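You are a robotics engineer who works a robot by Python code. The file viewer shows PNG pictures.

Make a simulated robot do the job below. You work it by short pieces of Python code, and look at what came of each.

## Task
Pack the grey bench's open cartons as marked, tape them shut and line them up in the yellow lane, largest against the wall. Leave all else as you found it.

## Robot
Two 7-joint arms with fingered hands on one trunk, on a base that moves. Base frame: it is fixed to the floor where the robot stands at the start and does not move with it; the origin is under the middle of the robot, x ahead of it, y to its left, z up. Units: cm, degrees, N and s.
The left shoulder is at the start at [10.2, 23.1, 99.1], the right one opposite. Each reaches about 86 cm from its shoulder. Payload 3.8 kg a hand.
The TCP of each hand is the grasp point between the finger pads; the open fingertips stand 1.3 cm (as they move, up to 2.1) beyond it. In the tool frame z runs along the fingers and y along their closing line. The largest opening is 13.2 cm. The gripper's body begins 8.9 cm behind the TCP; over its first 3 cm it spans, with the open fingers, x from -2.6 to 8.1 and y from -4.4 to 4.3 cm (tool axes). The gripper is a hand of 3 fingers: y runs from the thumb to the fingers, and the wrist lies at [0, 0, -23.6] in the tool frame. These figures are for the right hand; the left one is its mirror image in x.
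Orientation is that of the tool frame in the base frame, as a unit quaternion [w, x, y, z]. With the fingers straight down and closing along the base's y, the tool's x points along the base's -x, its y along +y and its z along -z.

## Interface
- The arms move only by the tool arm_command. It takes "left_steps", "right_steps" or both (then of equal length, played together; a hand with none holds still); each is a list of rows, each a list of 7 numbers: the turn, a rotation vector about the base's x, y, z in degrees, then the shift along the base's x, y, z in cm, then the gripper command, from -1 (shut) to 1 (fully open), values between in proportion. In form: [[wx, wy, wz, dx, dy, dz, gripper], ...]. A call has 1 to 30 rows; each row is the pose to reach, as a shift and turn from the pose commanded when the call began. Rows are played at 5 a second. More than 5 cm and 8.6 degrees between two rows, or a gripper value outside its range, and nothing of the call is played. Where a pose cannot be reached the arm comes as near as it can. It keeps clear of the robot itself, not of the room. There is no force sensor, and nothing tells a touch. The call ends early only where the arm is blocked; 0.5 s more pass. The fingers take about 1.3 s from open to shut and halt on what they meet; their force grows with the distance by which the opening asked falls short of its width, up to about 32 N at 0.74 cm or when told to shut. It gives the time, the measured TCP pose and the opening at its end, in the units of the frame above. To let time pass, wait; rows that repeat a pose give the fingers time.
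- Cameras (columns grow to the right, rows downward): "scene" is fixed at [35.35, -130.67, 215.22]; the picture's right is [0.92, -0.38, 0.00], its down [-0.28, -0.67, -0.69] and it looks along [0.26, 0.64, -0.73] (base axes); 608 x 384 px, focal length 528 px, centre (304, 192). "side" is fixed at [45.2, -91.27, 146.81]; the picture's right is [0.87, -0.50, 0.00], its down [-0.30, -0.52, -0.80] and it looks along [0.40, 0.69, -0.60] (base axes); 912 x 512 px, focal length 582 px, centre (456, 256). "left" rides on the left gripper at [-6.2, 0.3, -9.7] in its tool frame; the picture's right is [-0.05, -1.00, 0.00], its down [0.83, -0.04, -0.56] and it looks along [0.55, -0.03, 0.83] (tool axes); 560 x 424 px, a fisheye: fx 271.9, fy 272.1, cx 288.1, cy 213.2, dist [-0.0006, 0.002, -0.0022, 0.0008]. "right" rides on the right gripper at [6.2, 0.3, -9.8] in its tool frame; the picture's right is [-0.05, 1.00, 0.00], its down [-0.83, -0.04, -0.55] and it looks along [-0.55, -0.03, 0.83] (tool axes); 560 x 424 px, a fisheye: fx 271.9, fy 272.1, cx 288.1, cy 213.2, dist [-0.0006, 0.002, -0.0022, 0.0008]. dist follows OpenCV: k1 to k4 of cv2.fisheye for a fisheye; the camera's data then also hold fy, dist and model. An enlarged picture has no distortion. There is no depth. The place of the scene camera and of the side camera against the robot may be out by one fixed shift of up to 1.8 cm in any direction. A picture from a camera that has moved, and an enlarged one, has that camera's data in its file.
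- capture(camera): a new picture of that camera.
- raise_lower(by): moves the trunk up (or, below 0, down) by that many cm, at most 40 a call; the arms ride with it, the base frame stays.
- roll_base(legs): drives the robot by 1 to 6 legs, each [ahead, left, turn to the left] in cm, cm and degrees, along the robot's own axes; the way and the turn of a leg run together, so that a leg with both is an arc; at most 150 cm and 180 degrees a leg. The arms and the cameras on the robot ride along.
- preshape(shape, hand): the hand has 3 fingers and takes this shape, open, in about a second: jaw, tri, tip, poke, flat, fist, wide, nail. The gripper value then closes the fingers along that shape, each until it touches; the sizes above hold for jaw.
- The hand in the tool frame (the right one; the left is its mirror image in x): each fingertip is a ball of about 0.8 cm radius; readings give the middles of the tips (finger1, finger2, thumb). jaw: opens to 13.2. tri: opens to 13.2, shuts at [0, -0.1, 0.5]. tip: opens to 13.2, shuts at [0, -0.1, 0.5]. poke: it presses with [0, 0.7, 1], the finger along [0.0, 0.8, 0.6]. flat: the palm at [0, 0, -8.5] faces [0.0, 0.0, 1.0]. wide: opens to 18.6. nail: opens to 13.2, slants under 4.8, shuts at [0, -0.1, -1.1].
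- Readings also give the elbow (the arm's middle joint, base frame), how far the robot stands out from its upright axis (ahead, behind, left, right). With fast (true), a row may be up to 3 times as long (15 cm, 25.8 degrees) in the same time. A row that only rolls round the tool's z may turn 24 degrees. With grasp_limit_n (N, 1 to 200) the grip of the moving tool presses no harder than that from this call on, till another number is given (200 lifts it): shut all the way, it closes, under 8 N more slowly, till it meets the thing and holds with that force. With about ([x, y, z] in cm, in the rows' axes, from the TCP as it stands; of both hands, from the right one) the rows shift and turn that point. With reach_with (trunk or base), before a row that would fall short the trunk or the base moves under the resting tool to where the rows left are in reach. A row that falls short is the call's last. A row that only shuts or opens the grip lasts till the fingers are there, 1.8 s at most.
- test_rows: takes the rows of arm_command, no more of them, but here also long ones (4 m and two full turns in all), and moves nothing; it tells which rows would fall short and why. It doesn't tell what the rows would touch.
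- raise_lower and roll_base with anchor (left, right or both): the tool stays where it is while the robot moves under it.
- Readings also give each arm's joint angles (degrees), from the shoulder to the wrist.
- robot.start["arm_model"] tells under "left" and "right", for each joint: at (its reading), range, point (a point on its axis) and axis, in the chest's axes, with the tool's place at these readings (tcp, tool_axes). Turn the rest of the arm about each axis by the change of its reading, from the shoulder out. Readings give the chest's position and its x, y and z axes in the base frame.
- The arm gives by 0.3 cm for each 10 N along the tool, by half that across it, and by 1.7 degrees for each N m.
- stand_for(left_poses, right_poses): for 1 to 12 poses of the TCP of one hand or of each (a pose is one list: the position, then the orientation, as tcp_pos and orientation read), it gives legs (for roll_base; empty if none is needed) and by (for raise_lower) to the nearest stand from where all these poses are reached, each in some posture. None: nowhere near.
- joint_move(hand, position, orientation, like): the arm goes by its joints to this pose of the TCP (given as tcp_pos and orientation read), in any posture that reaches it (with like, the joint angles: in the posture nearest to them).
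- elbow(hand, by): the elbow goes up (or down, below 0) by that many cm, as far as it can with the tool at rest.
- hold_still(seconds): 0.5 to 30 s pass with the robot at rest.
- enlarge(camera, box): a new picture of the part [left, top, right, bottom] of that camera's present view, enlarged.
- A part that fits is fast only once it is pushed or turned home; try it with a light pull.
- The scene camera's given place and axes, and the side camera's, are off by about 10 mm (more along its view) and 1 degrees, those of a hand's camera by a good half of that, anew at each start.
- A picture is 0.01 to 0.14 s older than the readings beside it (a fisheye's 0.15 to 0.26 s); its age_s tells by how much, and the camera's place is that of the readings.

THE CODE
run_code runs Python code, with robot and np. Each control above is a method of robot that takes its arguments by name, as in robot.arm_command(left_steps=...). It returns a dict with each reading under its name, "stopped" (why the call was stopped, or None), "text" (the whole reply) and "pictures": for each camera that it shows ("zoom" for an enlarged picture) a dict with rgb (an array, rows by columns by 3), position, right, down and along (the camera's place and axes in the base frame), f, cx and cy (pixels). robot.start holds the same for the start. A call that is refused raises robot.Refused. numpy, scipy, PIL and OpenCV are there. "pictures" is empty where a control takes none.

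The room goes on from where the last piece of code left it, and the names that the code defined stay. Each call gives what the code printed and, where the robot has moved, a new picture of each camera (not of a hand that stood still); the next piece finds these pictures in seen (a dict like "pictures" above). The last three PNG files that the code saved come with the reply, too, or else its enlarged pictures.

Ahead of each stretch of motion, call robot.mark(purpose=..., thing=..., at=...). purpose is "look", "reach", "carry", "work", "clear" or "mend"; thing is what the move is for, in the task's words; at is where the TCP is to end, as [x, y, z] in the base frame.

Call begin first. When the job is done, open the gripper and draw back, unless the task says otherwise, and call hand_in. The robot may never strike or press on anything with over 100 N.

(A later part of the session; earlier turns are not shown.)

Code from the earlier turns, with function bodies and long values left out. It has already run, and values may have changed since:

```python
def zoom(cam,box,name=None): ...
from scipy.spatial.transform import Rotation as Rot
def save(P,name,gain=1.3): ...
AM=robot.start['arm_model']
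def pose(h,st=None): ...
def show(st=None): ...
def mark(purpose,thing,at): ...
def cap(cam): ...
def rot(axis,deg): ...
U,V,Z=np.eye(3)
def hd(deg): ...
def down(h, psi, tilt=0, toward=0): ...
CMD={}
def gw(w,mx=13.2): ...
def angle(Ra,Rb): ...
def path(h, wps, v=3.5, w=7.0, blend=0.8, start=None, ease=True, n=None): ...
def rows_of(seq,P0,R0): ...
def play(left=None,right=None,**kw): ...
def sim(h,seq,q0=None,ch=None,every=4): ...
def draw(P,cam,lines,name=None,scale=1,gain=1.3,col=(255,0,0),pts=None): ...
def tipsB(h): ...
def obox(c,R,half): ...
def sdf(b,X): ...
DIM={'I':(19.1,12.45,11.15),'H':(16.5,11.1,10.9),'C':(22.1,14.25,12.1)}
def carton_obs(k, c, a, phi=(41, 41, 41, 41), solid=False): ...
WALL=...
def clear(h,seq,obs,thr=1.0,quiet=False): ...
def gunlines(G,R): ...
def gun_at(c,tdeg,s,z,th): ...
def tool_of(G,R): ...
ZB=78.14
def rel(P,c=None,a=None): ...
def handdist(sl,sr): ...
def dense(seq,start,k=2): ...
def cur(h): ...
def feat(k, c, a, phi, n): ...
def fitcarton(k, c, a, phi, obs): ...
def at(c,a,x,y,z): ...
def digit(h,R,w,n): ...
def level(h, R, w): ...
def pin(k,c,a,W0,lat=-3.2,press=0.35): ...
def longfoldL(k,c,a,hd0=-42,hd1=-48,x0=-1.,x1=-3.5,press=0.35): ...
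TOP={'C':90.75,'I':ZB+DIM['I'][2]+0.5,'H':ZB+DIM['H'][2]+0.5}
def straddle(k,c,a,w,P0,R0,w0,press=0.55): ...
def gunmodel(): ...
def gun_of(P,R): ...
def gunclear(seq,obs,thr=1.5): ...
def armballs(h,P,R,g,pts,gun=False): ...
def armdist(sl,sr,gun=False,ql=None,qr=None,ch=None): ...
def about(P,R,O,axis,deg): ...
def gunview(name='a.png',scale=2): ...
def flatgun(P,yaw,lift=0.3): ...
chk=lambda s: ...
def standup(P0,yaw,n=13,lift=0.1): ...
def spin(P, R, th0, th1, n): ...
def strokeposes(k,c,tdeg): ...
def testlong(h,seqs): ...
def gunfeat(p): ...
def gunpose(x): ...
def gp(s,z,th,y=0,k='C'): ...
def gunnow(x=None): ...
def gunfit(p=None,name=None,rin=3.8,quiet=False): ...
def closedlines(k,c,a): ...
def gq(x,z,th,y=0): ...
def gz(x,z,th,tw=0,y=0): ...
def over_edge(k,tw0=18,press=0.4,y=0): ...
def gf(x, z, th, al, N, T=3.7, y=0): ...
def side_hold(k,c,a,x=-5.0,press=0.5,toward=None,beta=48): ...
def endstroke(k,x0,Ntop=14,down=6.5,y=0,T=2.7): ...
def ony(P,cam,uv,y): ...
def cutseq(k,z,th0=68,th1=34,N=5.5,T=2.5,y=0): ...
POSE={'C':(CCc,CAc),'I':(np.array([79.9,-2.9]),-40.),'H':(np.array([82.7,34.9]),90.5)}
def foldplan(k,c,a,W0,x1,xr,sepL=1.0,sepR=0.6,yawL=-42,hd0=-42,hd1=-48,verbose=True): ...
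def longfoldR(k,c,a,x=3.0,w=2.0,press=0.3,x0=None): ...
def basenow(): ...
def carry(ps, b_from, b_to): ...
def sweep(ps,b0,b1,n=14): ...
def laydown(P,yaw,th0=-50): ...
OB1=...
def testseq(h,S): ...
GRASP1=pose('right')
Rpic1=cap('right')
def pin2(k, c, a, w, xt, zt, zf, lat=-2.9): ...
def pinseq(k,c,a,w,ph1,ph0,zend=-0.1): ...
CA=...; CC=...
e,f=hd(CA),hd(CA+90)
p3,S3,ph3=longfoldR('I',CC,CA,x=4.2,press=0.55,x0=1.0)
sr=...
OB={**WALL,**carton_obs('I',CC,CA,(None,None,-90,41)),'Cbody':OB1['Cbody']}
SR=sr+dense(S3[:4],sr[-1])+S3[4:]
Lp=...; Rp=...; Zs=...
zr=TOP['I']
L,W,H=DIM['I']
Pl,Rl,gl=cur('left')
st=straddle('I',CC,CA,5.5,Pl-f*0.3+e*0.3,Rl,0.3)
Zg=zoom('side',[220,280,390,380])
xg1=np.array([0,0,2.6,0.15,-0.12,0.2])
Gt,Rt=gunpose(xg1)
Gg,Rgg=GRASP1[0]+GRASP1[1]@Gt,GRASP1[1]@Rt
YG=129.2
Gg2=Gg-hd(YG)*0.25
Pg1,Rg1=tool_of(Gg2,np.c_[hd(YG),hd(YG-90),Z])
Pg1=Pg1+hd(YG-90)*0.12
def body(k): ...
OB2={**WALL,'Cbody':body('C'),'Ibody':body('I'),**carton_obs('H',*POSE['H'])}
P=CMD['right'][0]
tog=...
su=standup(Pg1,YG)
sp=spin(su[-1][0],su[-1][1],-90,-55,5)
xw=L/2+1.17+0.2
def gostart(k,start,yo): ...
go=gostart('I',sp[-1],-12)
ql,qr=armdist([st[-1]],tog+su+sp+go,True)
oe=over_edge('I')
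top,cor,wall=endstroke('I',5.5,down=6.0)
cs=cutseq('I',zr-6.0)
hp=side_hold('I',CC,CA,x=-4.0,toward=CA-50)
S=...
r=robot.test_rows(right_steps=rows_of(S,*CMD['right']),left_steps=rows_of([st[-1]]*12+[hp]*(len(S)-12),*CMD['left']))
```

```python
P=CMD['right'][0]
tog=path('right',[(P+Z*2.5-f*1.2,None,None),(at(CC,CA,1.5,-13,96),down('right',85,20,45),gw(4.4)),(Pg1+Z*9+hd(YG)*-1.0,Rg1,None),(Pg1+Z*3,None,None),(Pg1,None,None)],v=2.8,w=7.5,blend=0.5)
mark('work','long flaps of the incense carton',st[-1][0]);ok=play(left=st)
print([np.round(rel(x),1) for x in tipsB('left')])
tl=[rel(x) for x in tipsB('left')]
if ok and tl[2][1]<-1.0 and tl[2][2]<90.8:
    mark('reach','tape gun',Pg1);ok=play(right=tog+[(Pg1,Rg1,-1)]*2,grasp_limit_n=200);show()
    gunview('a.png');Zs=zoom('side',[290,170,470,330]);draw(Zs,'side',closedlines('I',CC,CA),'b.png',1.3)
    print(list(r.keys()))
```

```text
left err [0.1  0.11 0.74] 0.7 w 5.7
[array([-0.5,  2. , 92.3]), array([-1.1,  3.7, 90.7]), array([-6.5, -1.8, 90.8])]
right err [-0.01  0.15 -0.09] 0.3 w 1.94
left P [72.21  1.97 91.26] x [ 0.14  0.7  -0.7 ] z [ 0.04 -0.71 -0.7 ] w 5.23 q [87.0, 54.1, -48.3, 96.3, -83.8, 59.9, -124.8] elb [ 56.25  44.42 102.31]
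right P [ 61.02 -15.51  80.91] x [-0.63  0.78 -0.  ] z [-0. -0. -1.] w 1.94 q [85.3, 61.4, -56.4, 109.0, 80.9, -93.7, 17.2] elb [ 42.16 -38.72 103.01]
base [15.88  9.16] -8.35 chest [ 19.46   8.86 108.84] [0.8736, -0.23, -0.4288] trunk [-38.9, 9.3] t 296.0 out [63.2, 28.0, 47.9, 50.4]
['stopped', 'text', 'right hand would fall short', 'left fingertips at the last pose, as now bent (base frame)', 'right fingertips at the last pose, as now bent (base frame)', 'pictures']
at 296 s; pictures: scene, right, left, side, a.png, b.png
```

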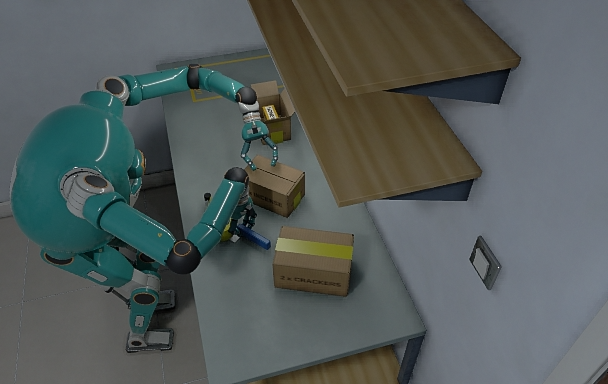

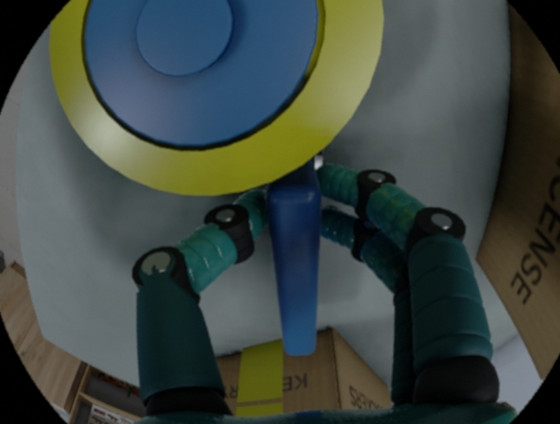

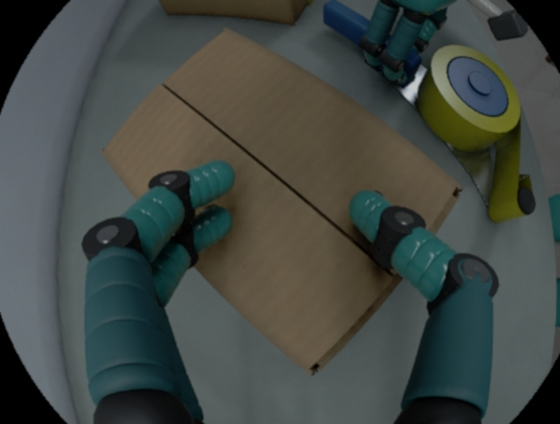

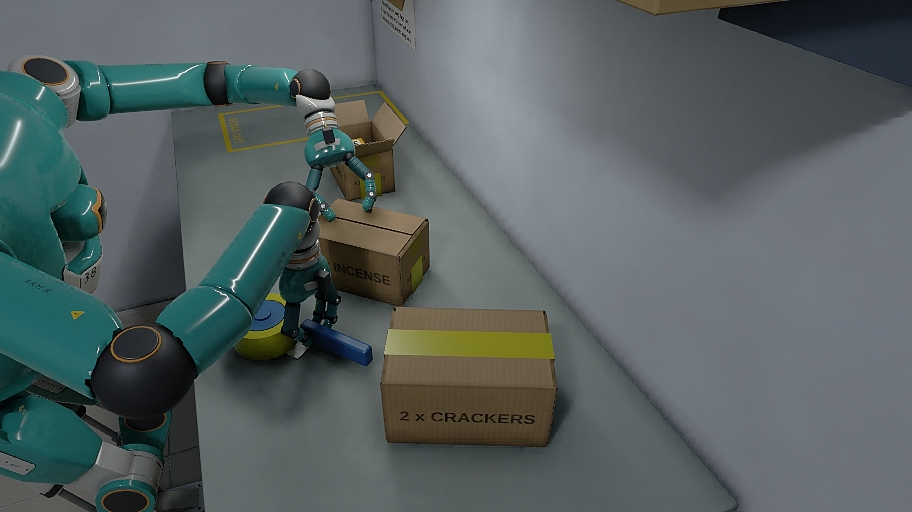

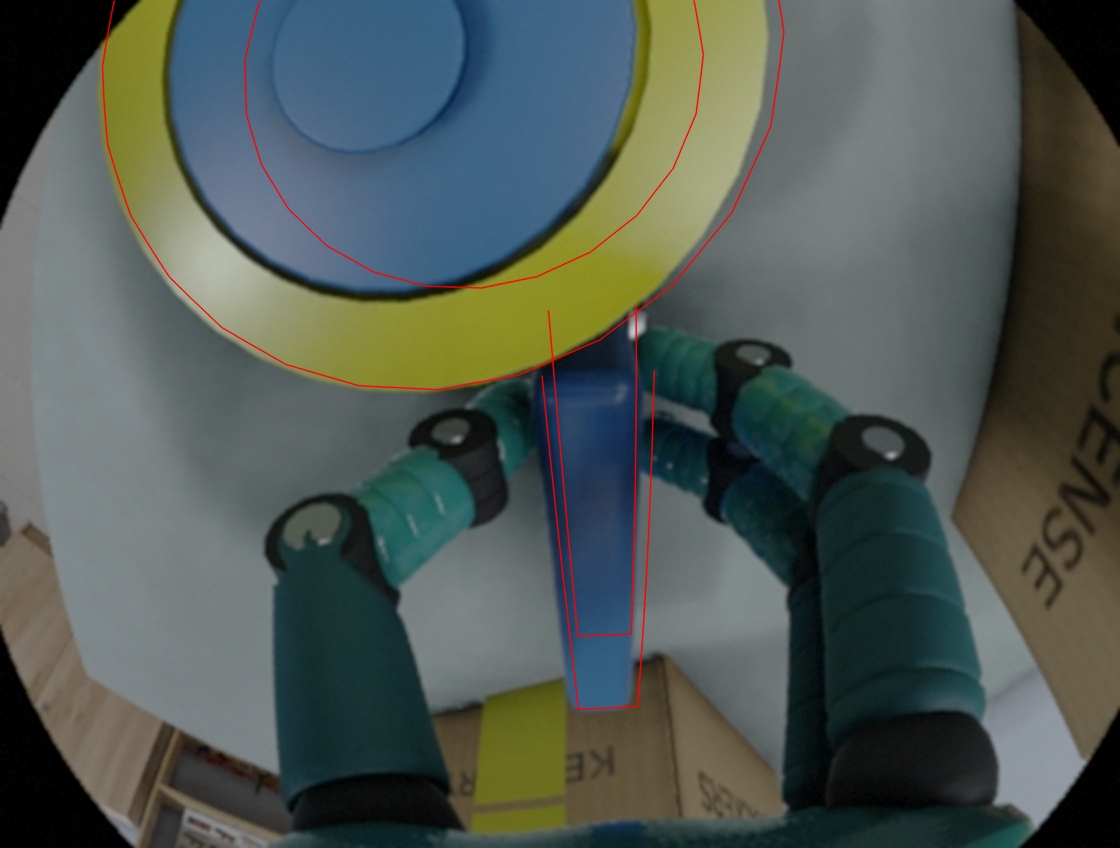

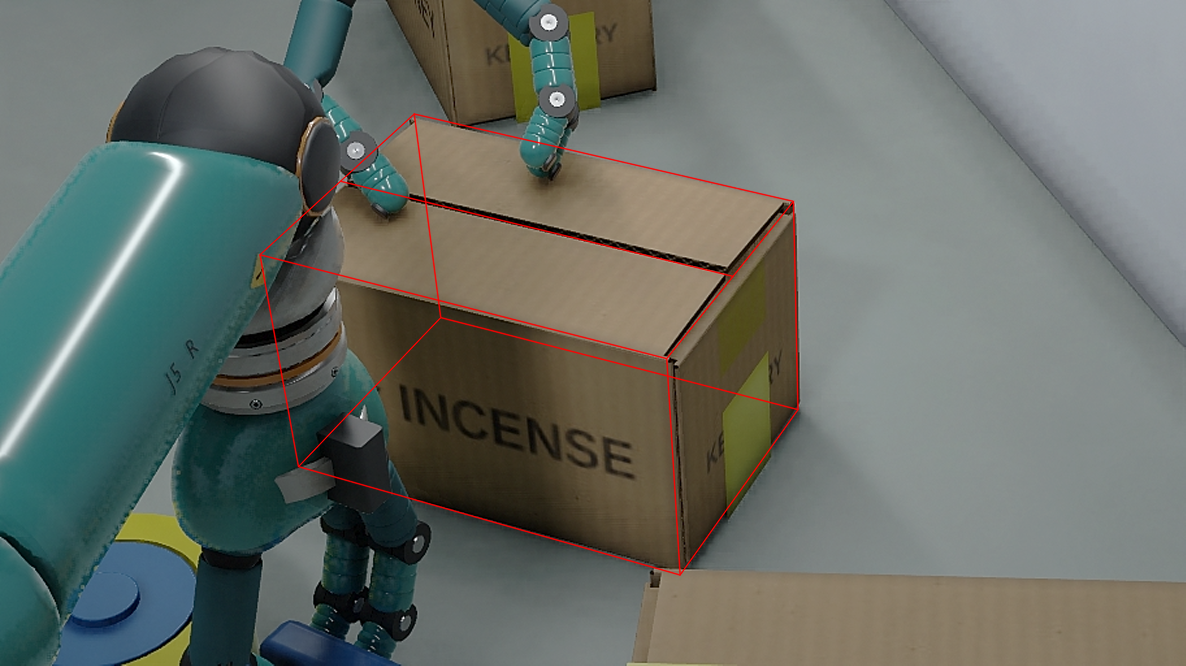

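```python
hp=side_hold('I',CC,CA,x=-4.0)
def trystand(slide,su,sp,go):
    S=slide+su[1::2]+[su[-1],sp[2],sp[-1]]+go[2::3]+[gz(xw,zr-5.4,0,18),oe[-1],top[-1],cor[4],cor[8],cor[-1],wall[-1],cs[-1]]
    n=len(S)-6
    r=robot.test_rows(right_steps=rows_of(S,*CMD['right']),left_steps=rows_of([cur('left')]*n+[hp]*(len(S)-n),*CMD['left']));print('  ',len(S),r['text'].split('\n')[0][:150])
for PKx,YKx in (((61.03,-15.66),129.2),((61,-15.6),135),((59.5,-16),138),((60,-13.5),129),((58,-18),142),((63,-15),125)):
    F=(*flatgun(PKx,YKx,0.15),-1);su=standup(F[0],YKx);sp=spin(su[-1][0],su[-1][1],-90,-55,5);go=gostart('I',sp[-1],-12)
    print(PKx,YKx);trystand([F],su,sp,go)
print(AM['right']['range'])
F=(*flatgun((61.03,-15.66),129.2,0.15),-1);su=standup(F[0],129.2);sp=spin(su[-1][0],su[-1][1],-90,-55,5);go=gostart('I',sp[-1],-12)
sim('right',su+sp+go,every=2);
```

```text
(61.03, -15.66) 129.2
   23 every row is in reach
(61, -15.6) 135
   23 every row is in reach
(59.5, -16) 138
   23 every row is in reach
(60, -13.5) 129
   23 every row is in reach
(58, -18) 142
   23 every row is in reach
(63, -15) 125
   23 every row is in reach
[[-66.0, 170.0], [-23.0, 147.0], [-147.0, 147.0], [2.0, 144.0], [-164.0, 164.0], [-115.0, 115.0], [-172.0, 172.0]]
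0 [ 60.9 -15.8  81.6] [ 82  66 -53 114  80 -87  17] err 0.0 0.0 elb [ 40. -41. 104.] reach 38.6
2 [ 60.4 -16.1  83.4] [ 73  76 -46 124  78 -72  17] err 0.0 0.0 elb [ 34. -44. 105.] reach 34.5
4 [ 59.8 -16.6  84.8] [ 61  86 -40 130  75 -52  16] err 0.0 0.0 elb [ 29. -47. 107.] reach 31.4
6 [ 59.1 -17.2  85.9] [ 46  96 -36 134  68 -27  17] err 0.0 0.0 elb [ 24. -47. 110.] reach 29.8
8 [ 58.3 -17.9  86.5] [ 22  96 -21 133  45  -7  32] err 0.0 0.0 elb [ 20. -48. 109.] reach 30.1
10 [ 57.4 -18.6  86.6] [  6  84 -11 129  36   6  29] err 0.0 0.0 elb [ 16. -47. 103.] reach 32.1
12 [ 56.6 -19.3  86.2] [  4  74 -14 122  31  22  24] err 0.0 0.0 elb [ 13. -46.  98.] reach 35.2
14 [ 56.  -18.6  88.1] [  1  73  -8 126  26  18  15] err 0.0 0.0 elb [ 12. -46.  98.] reach 33.5
16 [ 55.2 -17.6  89.6] [ -1  71  -4 130  20  14   7] err 0.0 0.0 elb [ 11. -45.  97.] reach 31.6
18 [ 55.2 -16.7  90.8] [ -1  70  -2 132  16  12   3] err 0.0 0.0 elb [ 11. -45.  97.] reach 30.6
20 [ 58.1 -15.   94. ] [  9  73  -5 133  13   7  -1] err 0.0 0.0 elb [ 15. -46.  97.] reach 30.4
22 [ 61.1 -13.2  97.2] [ 22  77 -11 132   9   3  -3] err 0.0 0.0 elb [ 19. -47.  99.] reach 30.9
24 [ 64.2 -11.6 100.4] [ 37  80 -19 129   6   2  -6] err 0.0 0.0 elb [ 24. -47. 101.] reach 32.2
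26 [ 69.3 -14.2 102.2] [ 50  82 -29 118   2   9  -9] err 0.0 0.0 elb [ 27. -47. 103.] reach 37.2
28 [ 75.9 -17.4 102.8] [ 64  79 -40 101  -3  18  -9] err 0.0 0.0 elb [ 32. -45. 104.] reach 44.0
30 [ 82.  -15.7 102.8] [ 77  71 -49  88  -7  21  -5] err 0.0 0.0 elb [ 37. -42. 104.] reach 48.7
32 [ 85.3 -12.5 102.6] [ 83  64 -54  82  -8  19  -3] err 0.0 0.0 elb [ 41. -40. 103.] reach 50.8
at 296 s; pictures: scene, side
```

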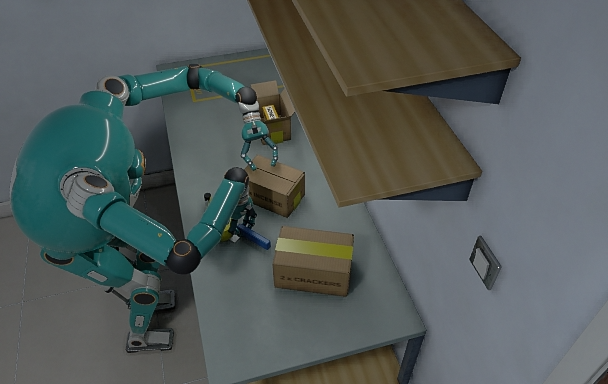

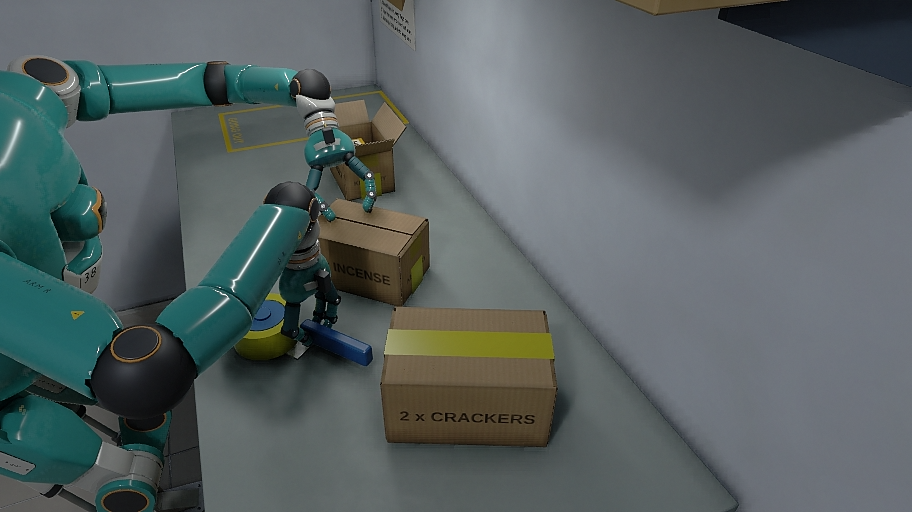

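```python
S=su+sp+go
gunclear(S,OB2,2.0);armdist([cur('left')],S,True)
mark('carry','tape gun',S[-1][0]);ok=play(right=S);show()
xg=gunfit(name='a.png');G,Rg_=gunnow();print(rel(G))
zs=zoom('side',[380,190,520,310]);draw(zs,'side',gunlines(G,Rg_)+closedlines('I',CC,CA),'b.png',1.4)
draw(cap('left'),'left',gunlines(G,Rg_),'c.png',2);
```

```text
gun {'bench': (-0.01, 0, 26), 'Ibody': (1.74, 28, 0)}
arms (9.17, 25, 'thtip', 'gun')
right err [-0.06  0.35  0.05] 0.1 w 1.89
left P [72.23  1.96 91.28] x [ 0.14  0.7  -0.7 ] z [ 0.04 -0.71 -0.7 ] w 5.28 q [86.8, 54.0, -48.4, 96.2, -83.8, 59.8, -124.9] elb [ 56.55  44.1  102.41]
right P [ 85.28 -12.14 102.65] x [ 0.02 -0.02 -1.  ] z [ 0.7   0.71 -0.  ] w 1.89 q [81.2, 63.0, -50.6, 81.9, -15.5, 19.4, 2.3] elb [ 40.89 -39.77 102.37]
base [15.88  9.16] -8.35 chest [ 19.43   8.97 108.87] [0.8747, -0.2303, -0.4265] trunk [-38.9, 9.3] t 303.4 out [74.9, 28.0, 47.9, 52.2]
in grip [ 3.46 -1.49 -1.34  0.17 -0.13  0.13  3.79] roller in tool [18.64  2.82  0.8 ] rms 0.28
[13.32  0.58 83.93]
at 303 s; pictures: scene, right, side, a.png, b.png, c.png
```

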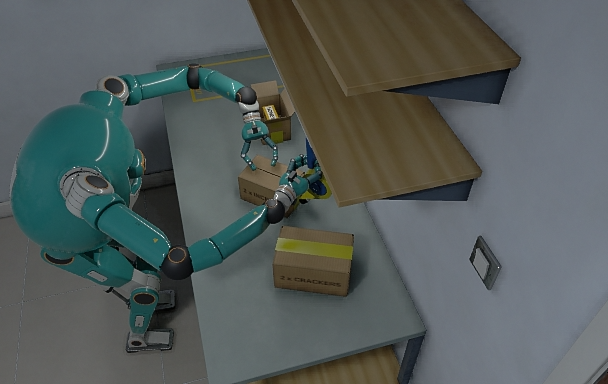

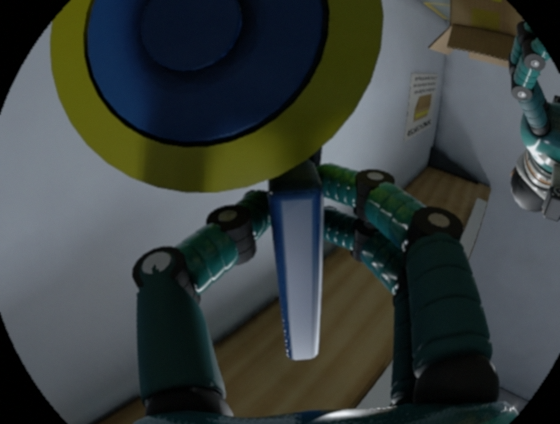

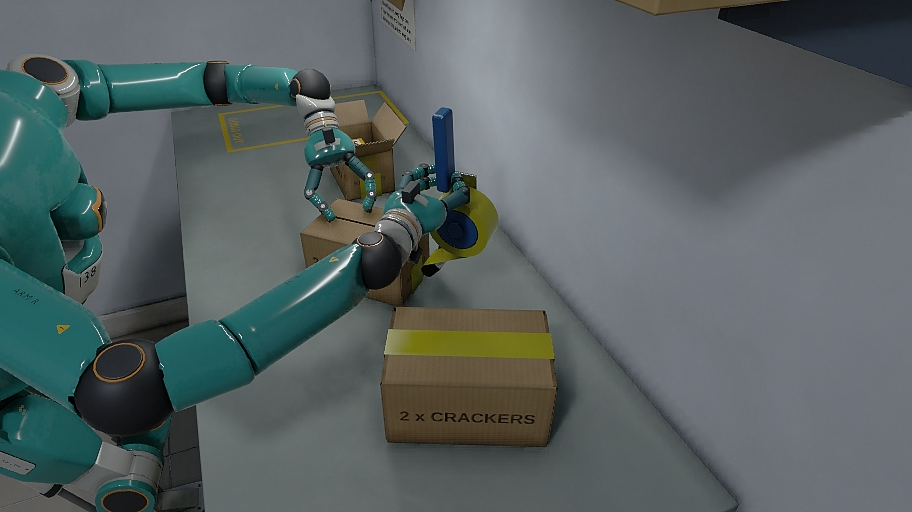

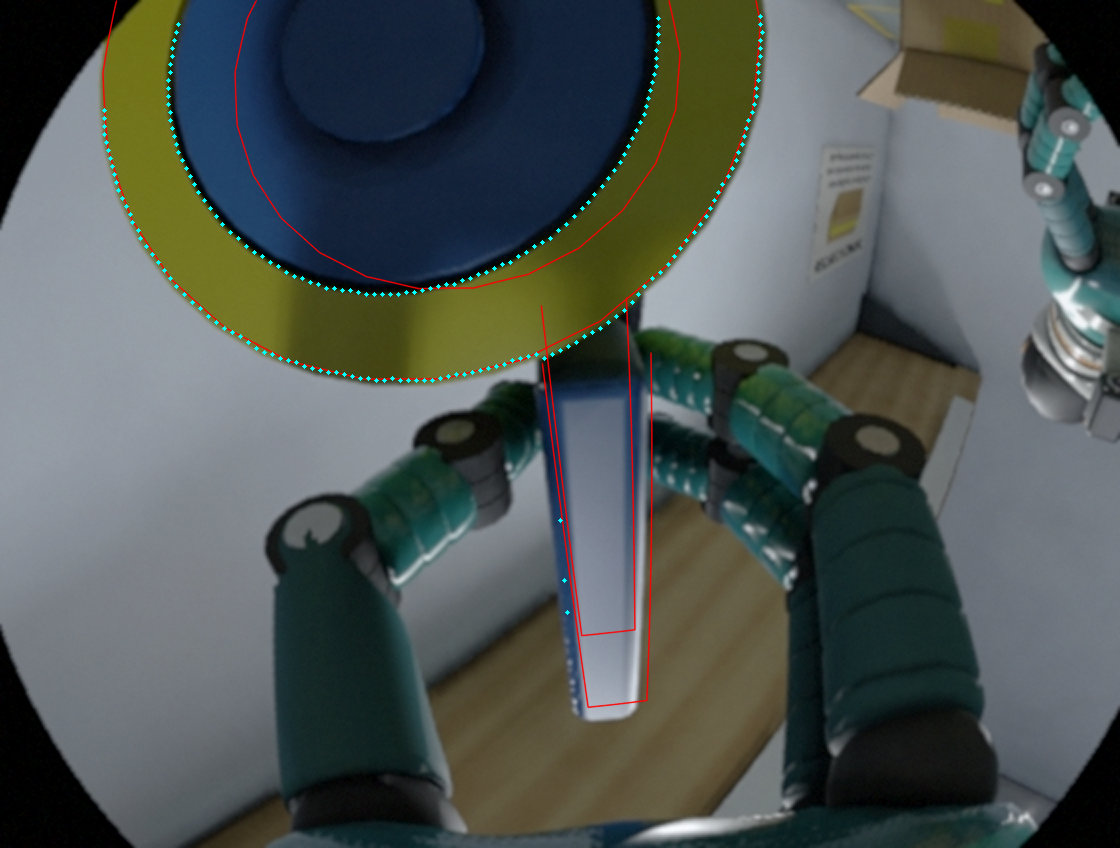

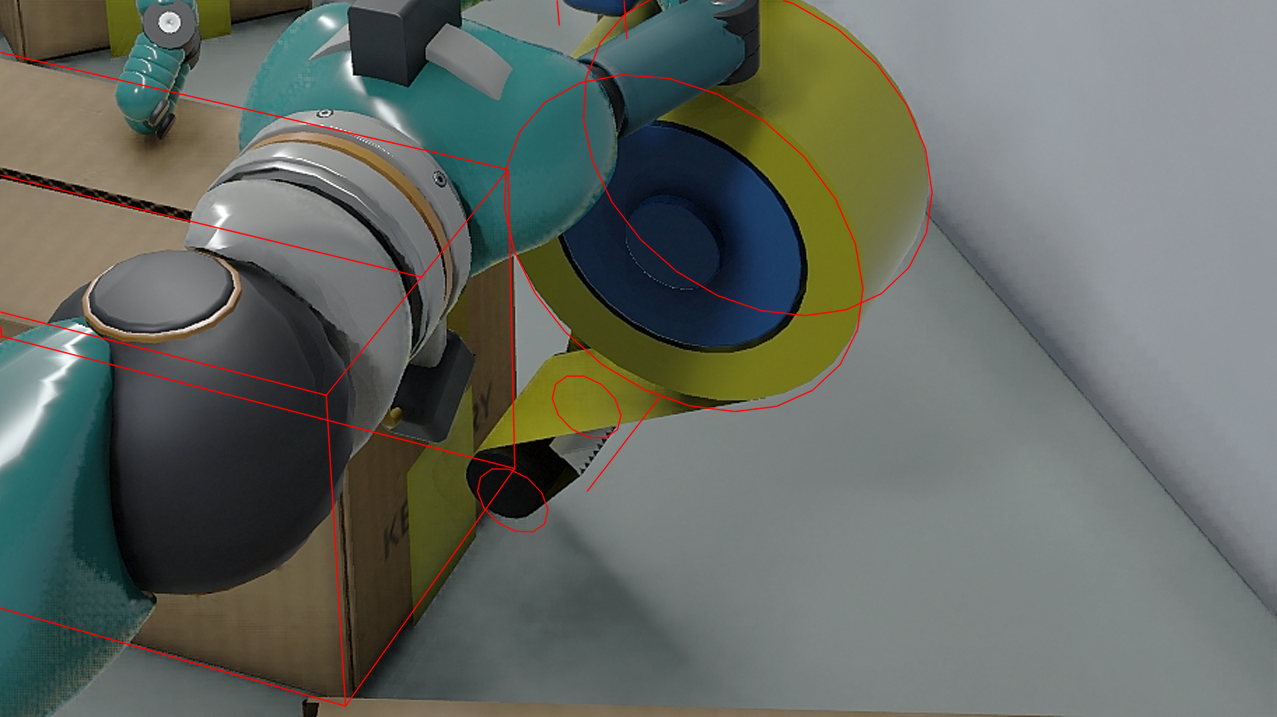

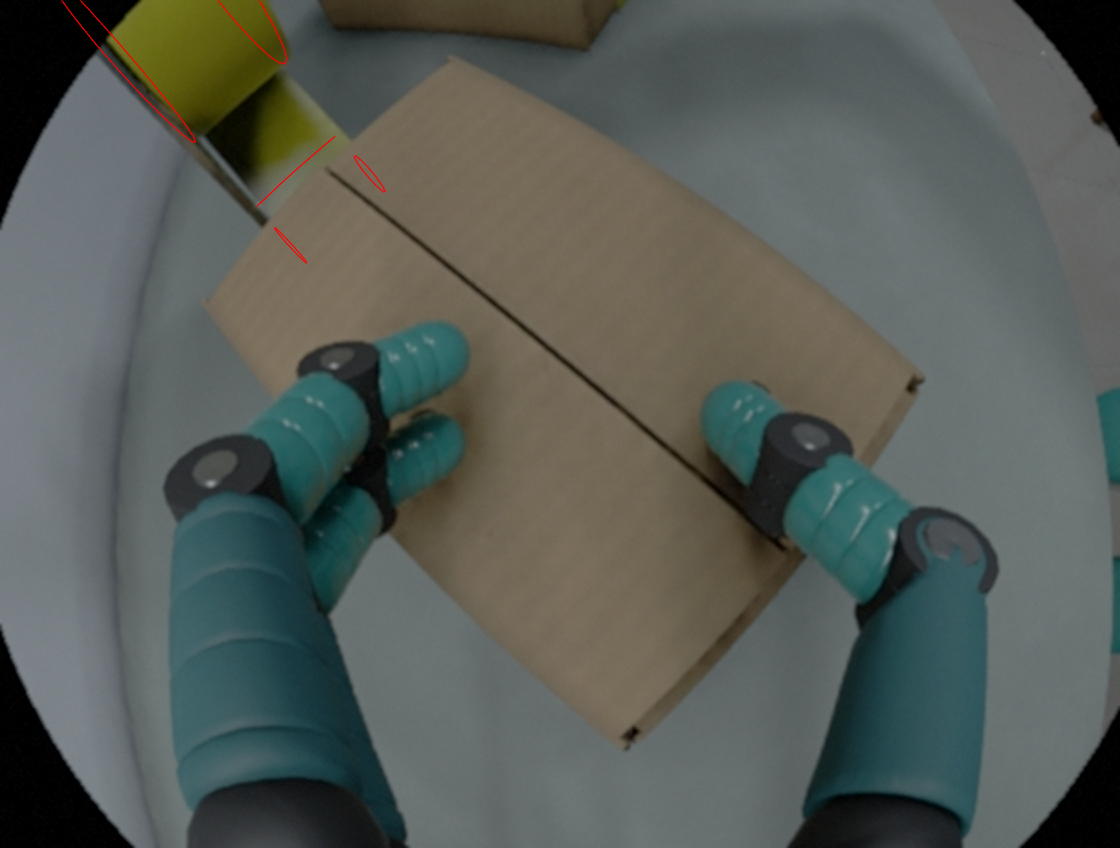

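```python
re=ony(zs,'side',(507/1.4,484/1.4),-1.9);print(re)
P,R=pose('right');RGm=R.T@(at(CC,CA,re[0],0.55,re[2])-P);print(RGm)
RG=np.array([RGm[0]+0.05,RGm[1],0.75])
xw=L/2+1.37
s1=path('right',[gz(xw+0.8,zr-5.8,0),gz(xw,zr-5.8,0,2)],v=1.5,w=3,blend=0.4)
s2=path('right',[gz(xw,zr-5.8,0,18)],w=3.5,start=s1[-1])
oe=over_edge('I',press=0.3)
s3=path('right',[oe[0]],v=1.1,start=s2[-1])
s4=path('right',[gz(4.2,zr+1.17-0.3,0,0)],v=1.3,start=oe[-1])
S=s1+s2+s2[-1:]+s3+oe[1:]+s4
armdist([cur('left')],S,True)
if abs(RGm[0]-18.2)<0.5 and abs(RGm[1]-3.3)<0.7:
    mark('work','tape on the incense carton',S[-1][0]);ok=play(right=S)
    xg=gunfit();G,Rg_=gunnow();print(rel(G))
    P,R=pose('right');print('give',np.degrees(Rot.from_matrix(CMD['right'][1].T@R).as_rotvec()))
    zs=zoom('side',[340,190,480,310]);draw(zs,'side',closedlines('I',CC,CA),'b.png',1.4);save(cap('left'),'c.png')
```

```text
[13.04 -1.9  84.43]
[18.12  3.08  0.77]
arms (2.8, 28, 'f1tip', 'gun')
right err [ 0.12 -0.14  0.19] 1.6 w 1.98
in grip [  3.68  -3.92 -18.45   0.26  -0.1    0.29   3.77] roller in tool [18.74 -2.74  1.59] rms 0.34
[10.71  0.85 90.28]
give [ 0.39 -0.15 -1.52]
at 310 s; pictures: scene, right, side, b.png, c.png
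```

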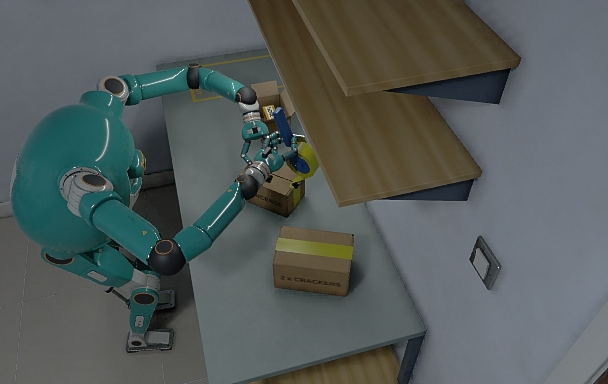

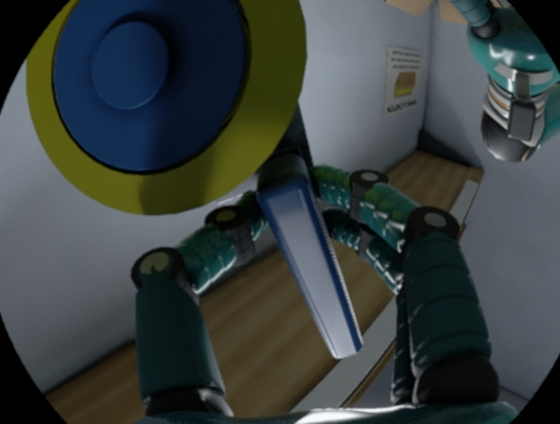

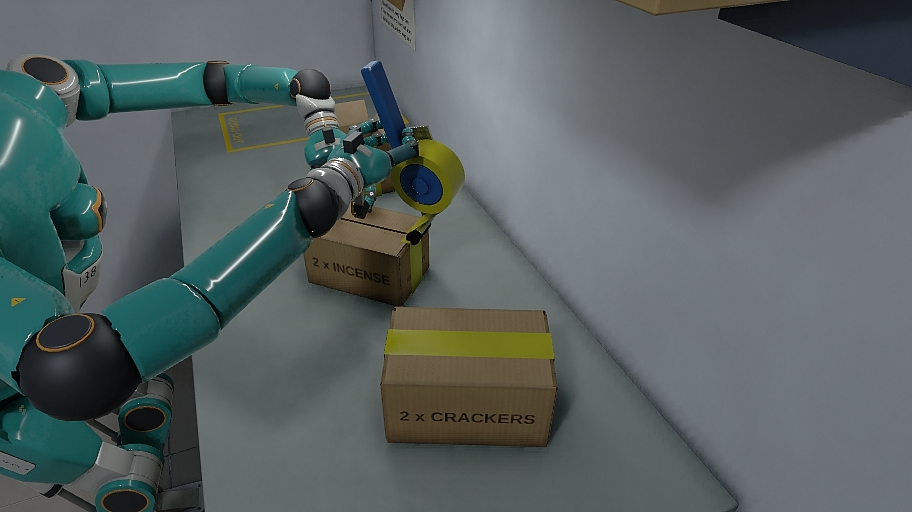

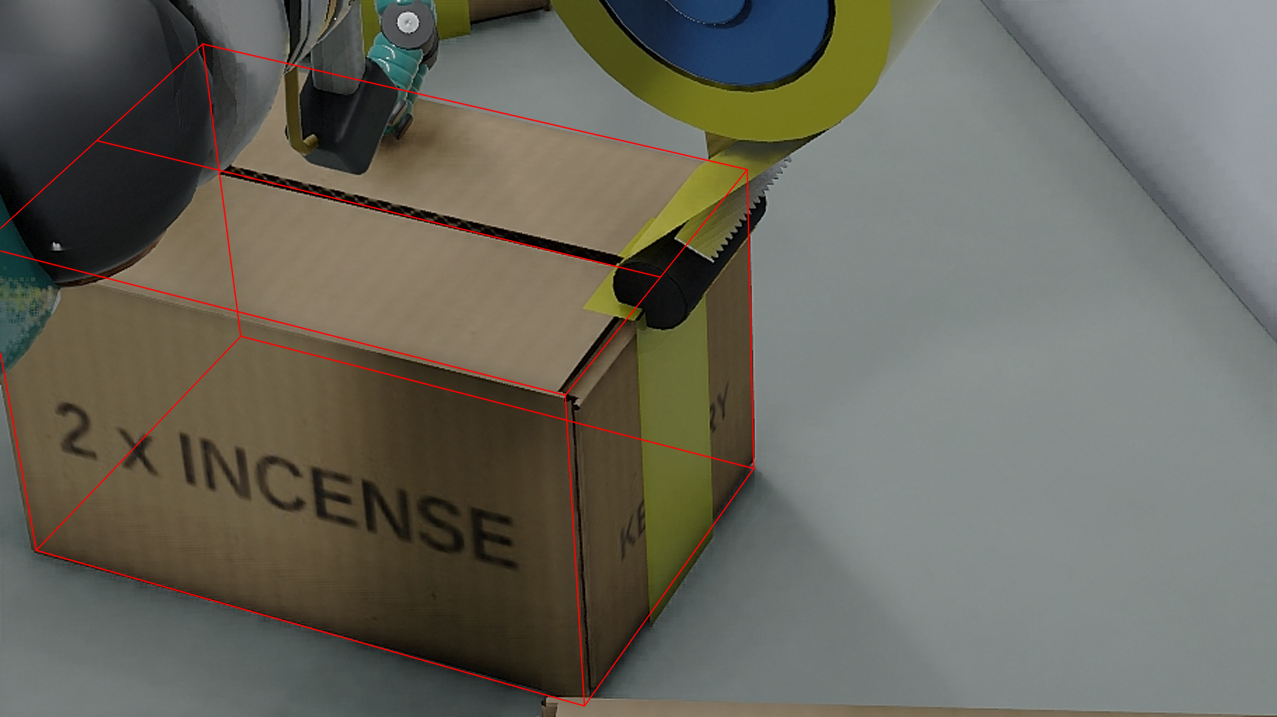

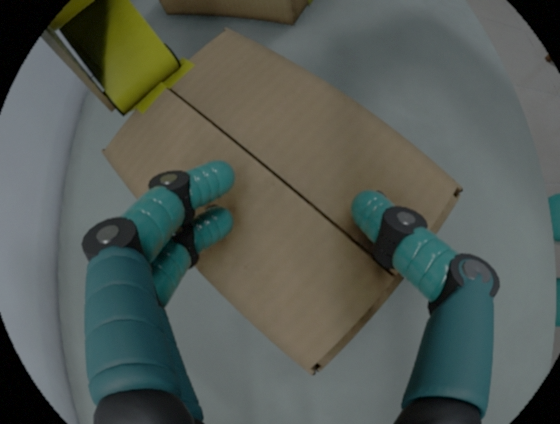

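```python
z3=zoom('side',[395,215,440,255]);save(z3,'a.png',1.7)
z4=zoom('left',[90,20,230,140]);save(z4,'b.png',1.7)
z5=zoom('scene',[280,165,315,200]);save(z5,'c.png',1.7)
for y in (-2.0,-1.6,-1.2): print(ony(zs,'side',(650/1.4,293/1.4),y))
print(ony(zs,'side',(560/1.4,247/1.4),0.12),ony(zs,'side',(560/1.4,256/1.4),-0.12),ony(zs,'side',(300/1.4,182/1.4),0.12),ony(zs,'side',(300/1.4,191/1.4),-0.12))
```

```text
[10.21 -2.   90.59]
[10.01 -1.6  90.27]
[ 9.81 -1.2  89.96]
[ 6.26  0.12 89.8 ] [ 6.37 -0.12 89.66] [-2.45  0.12 89.88] [-2.33 -0.12 89.73]
at 310 s; pictures: a.png, b.png, c.png
```

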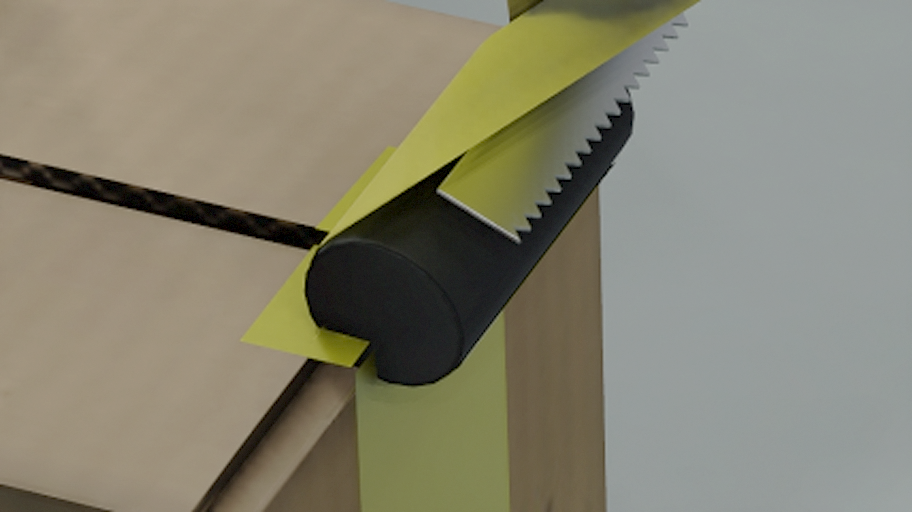

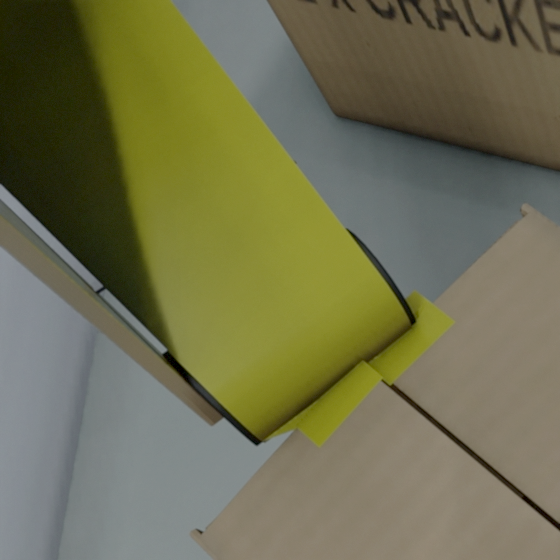

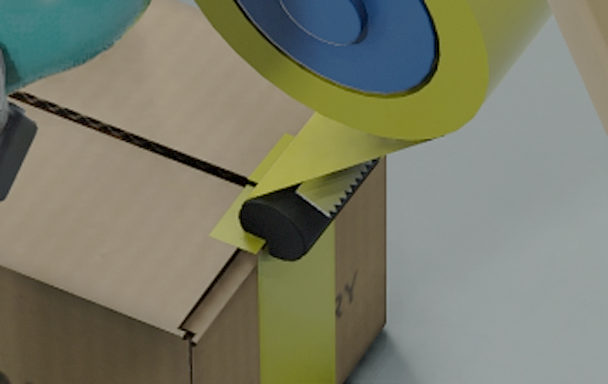

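```python
TOP['I']=zr=89.85;RG=np.array([18.15,3.1,1.35])
S=path('right',[gz(6.6,90.75,0,0),gz(6.4,91.35,0,0),gz(5.0,91.2,0,0),gz(4.0,90.97,0,0)],v=0.7,blend=0.3)
print(len(S),S[-1][0]);armdist([cur('left')],S,True)
mark('mend','tape on the incense carton',S[-1][0]);ok=play(right=S)
xg=gunfit();G,Rg_=gunnow();print(rel(G))
P,R=pose('right');print('give',np.degrees(Rot.from_matrix(CMD['right'][1].T@R).as_rotvec()))
zs=zoom('side',[370,200,450,265]);save(zs,'b.png',1.5);save(zoom('left',[80,10,280,210]),'c.png')
```

```text
10 [ 78.48  -7.08 109.12]
arms (2.75, 9, 'f1tip', 'gun')
right err [0.   0.02 0.4 ] 0.5 w 1.99
in grip [ 3.94 -5.96 -8.9   0.14 -0.13  0.22  3.78] roller in tool [18.73  0.32  2.29] rms 0.33
[ 6.77  1.09 90.81]
give [ 0.13 -0.44  0.02]
at 312 s; pictures: scene, right, side, b.png, c.png
```

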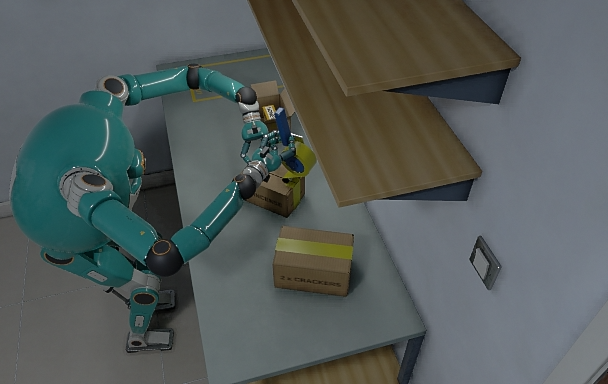

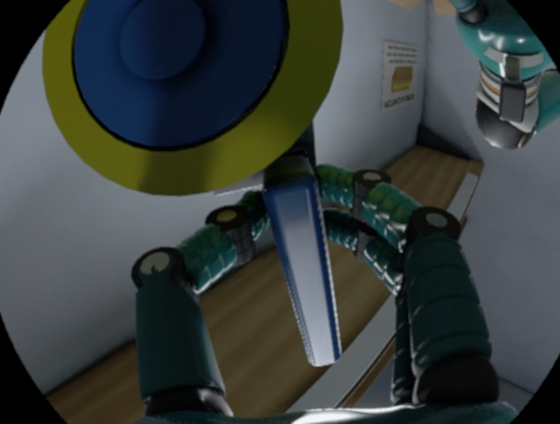

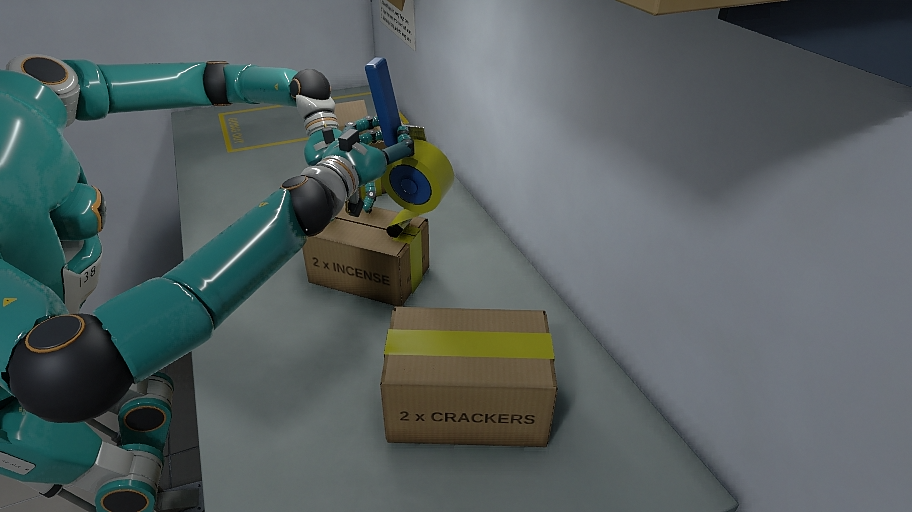

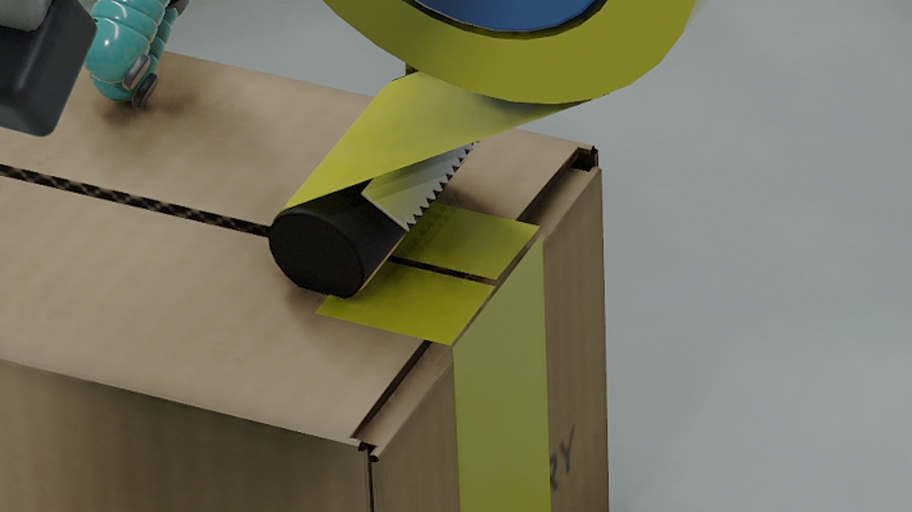

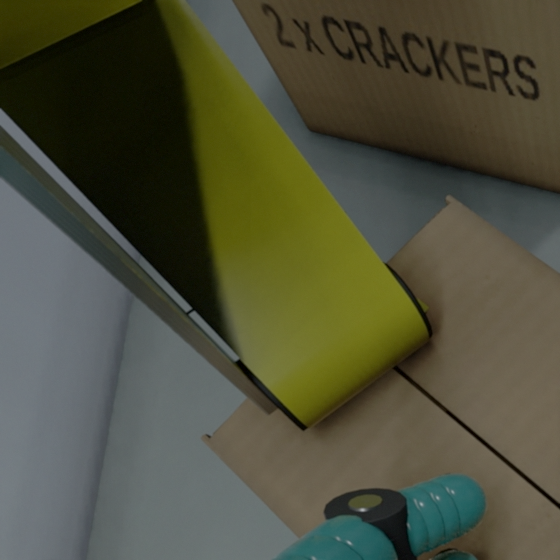

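```python
def setgrip(x,bias=-0.4):
    global GM,RG
    y=np.array([x[0],x[1],0,x[3]+bias,x[4],x[5]]);RG,GM=gunpose(y);print('roller in tool',RG)
def gq(x,z,th,y=0):
    G,Rg=gun_at(CC,CA+180,-x,z,th);R=Rg@GM.T;return G+hd(CA+90)*y-R@RG,R,-1
def gz(x,z,th,tw=0,y=0):
    P,R,g=gq(x,z,th,y);return P,R@rot(Z,tw),-1
setgrip(xg)
# sign check of the twist against the old form
_a=gz(0,90,0,10)[1];_b=gq(0,90,-10)[1];print(angle(_a,_b))
S=path('right',[(CMD['right'][0]+Z*0.6,None,None),gz(6.2,91.65,9,9,0.1),gz(5.6,90.8,9,9,0.0)],v=0.6,w=2.5,blend=0.3)
print(len(S),rel(CMD['right'][0]),[np.round(rel(s[0]),2) for s in S[-1:]]);armdist([cur('left')],S,True)
```

```text
roller in tool [18.03  3.2   2.36]
1.2447704688883594
8 [  7.1   -1.35 109.12] [array([  6.01,  -0.26, 109.25])]
arms (2.47, 7, 'f1tip', 'gun')
at 312 s; pictures: none, as the robot has not moved
```

```python
S=path('right',[(CMD['right'][0]+Z*0.6,None,None),gz(6.2,91.6,9,9,0.1),gz(5.6,90.68,9,9,0.0)],v=0.6,w=2.5,blend=0.3)
mark('mend','tape on the incense carton',S[-1][0]);ok=play(right=S)
xg=gunfit();G,Rg_=gunnow();print(rel(G),'axis',np.round([Rg_[:,2]@e,Rg_[:,2]@f,Rg_[2,2]],3))
P,R=pose('right');print('give',np.degrees(Rot.from_matrix(CMD['right'][1].T@R).as_rotvec()))
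zs=zoom('side',[370,200,450,265]);save(zs,'b.png',1.5);save(zoom('left',[80,10,280,210]),'c.png')
```

```text
right err [ 0.04 -0.13  0.38] 0.3 w 1.99
in grip [ 4.29 -6.03 -7.31 -0.01 -0.11  0.41  3.78] roller in tool [18.56  0.85  2.53] rms 0.29
[ 5.21  0.12 90.79] axis [-0.02 -1.   -0.  ]
give [ 0.27 -0.22  0.01]
at 314 s; pictures: scene, right, side, b.png, c.png
```

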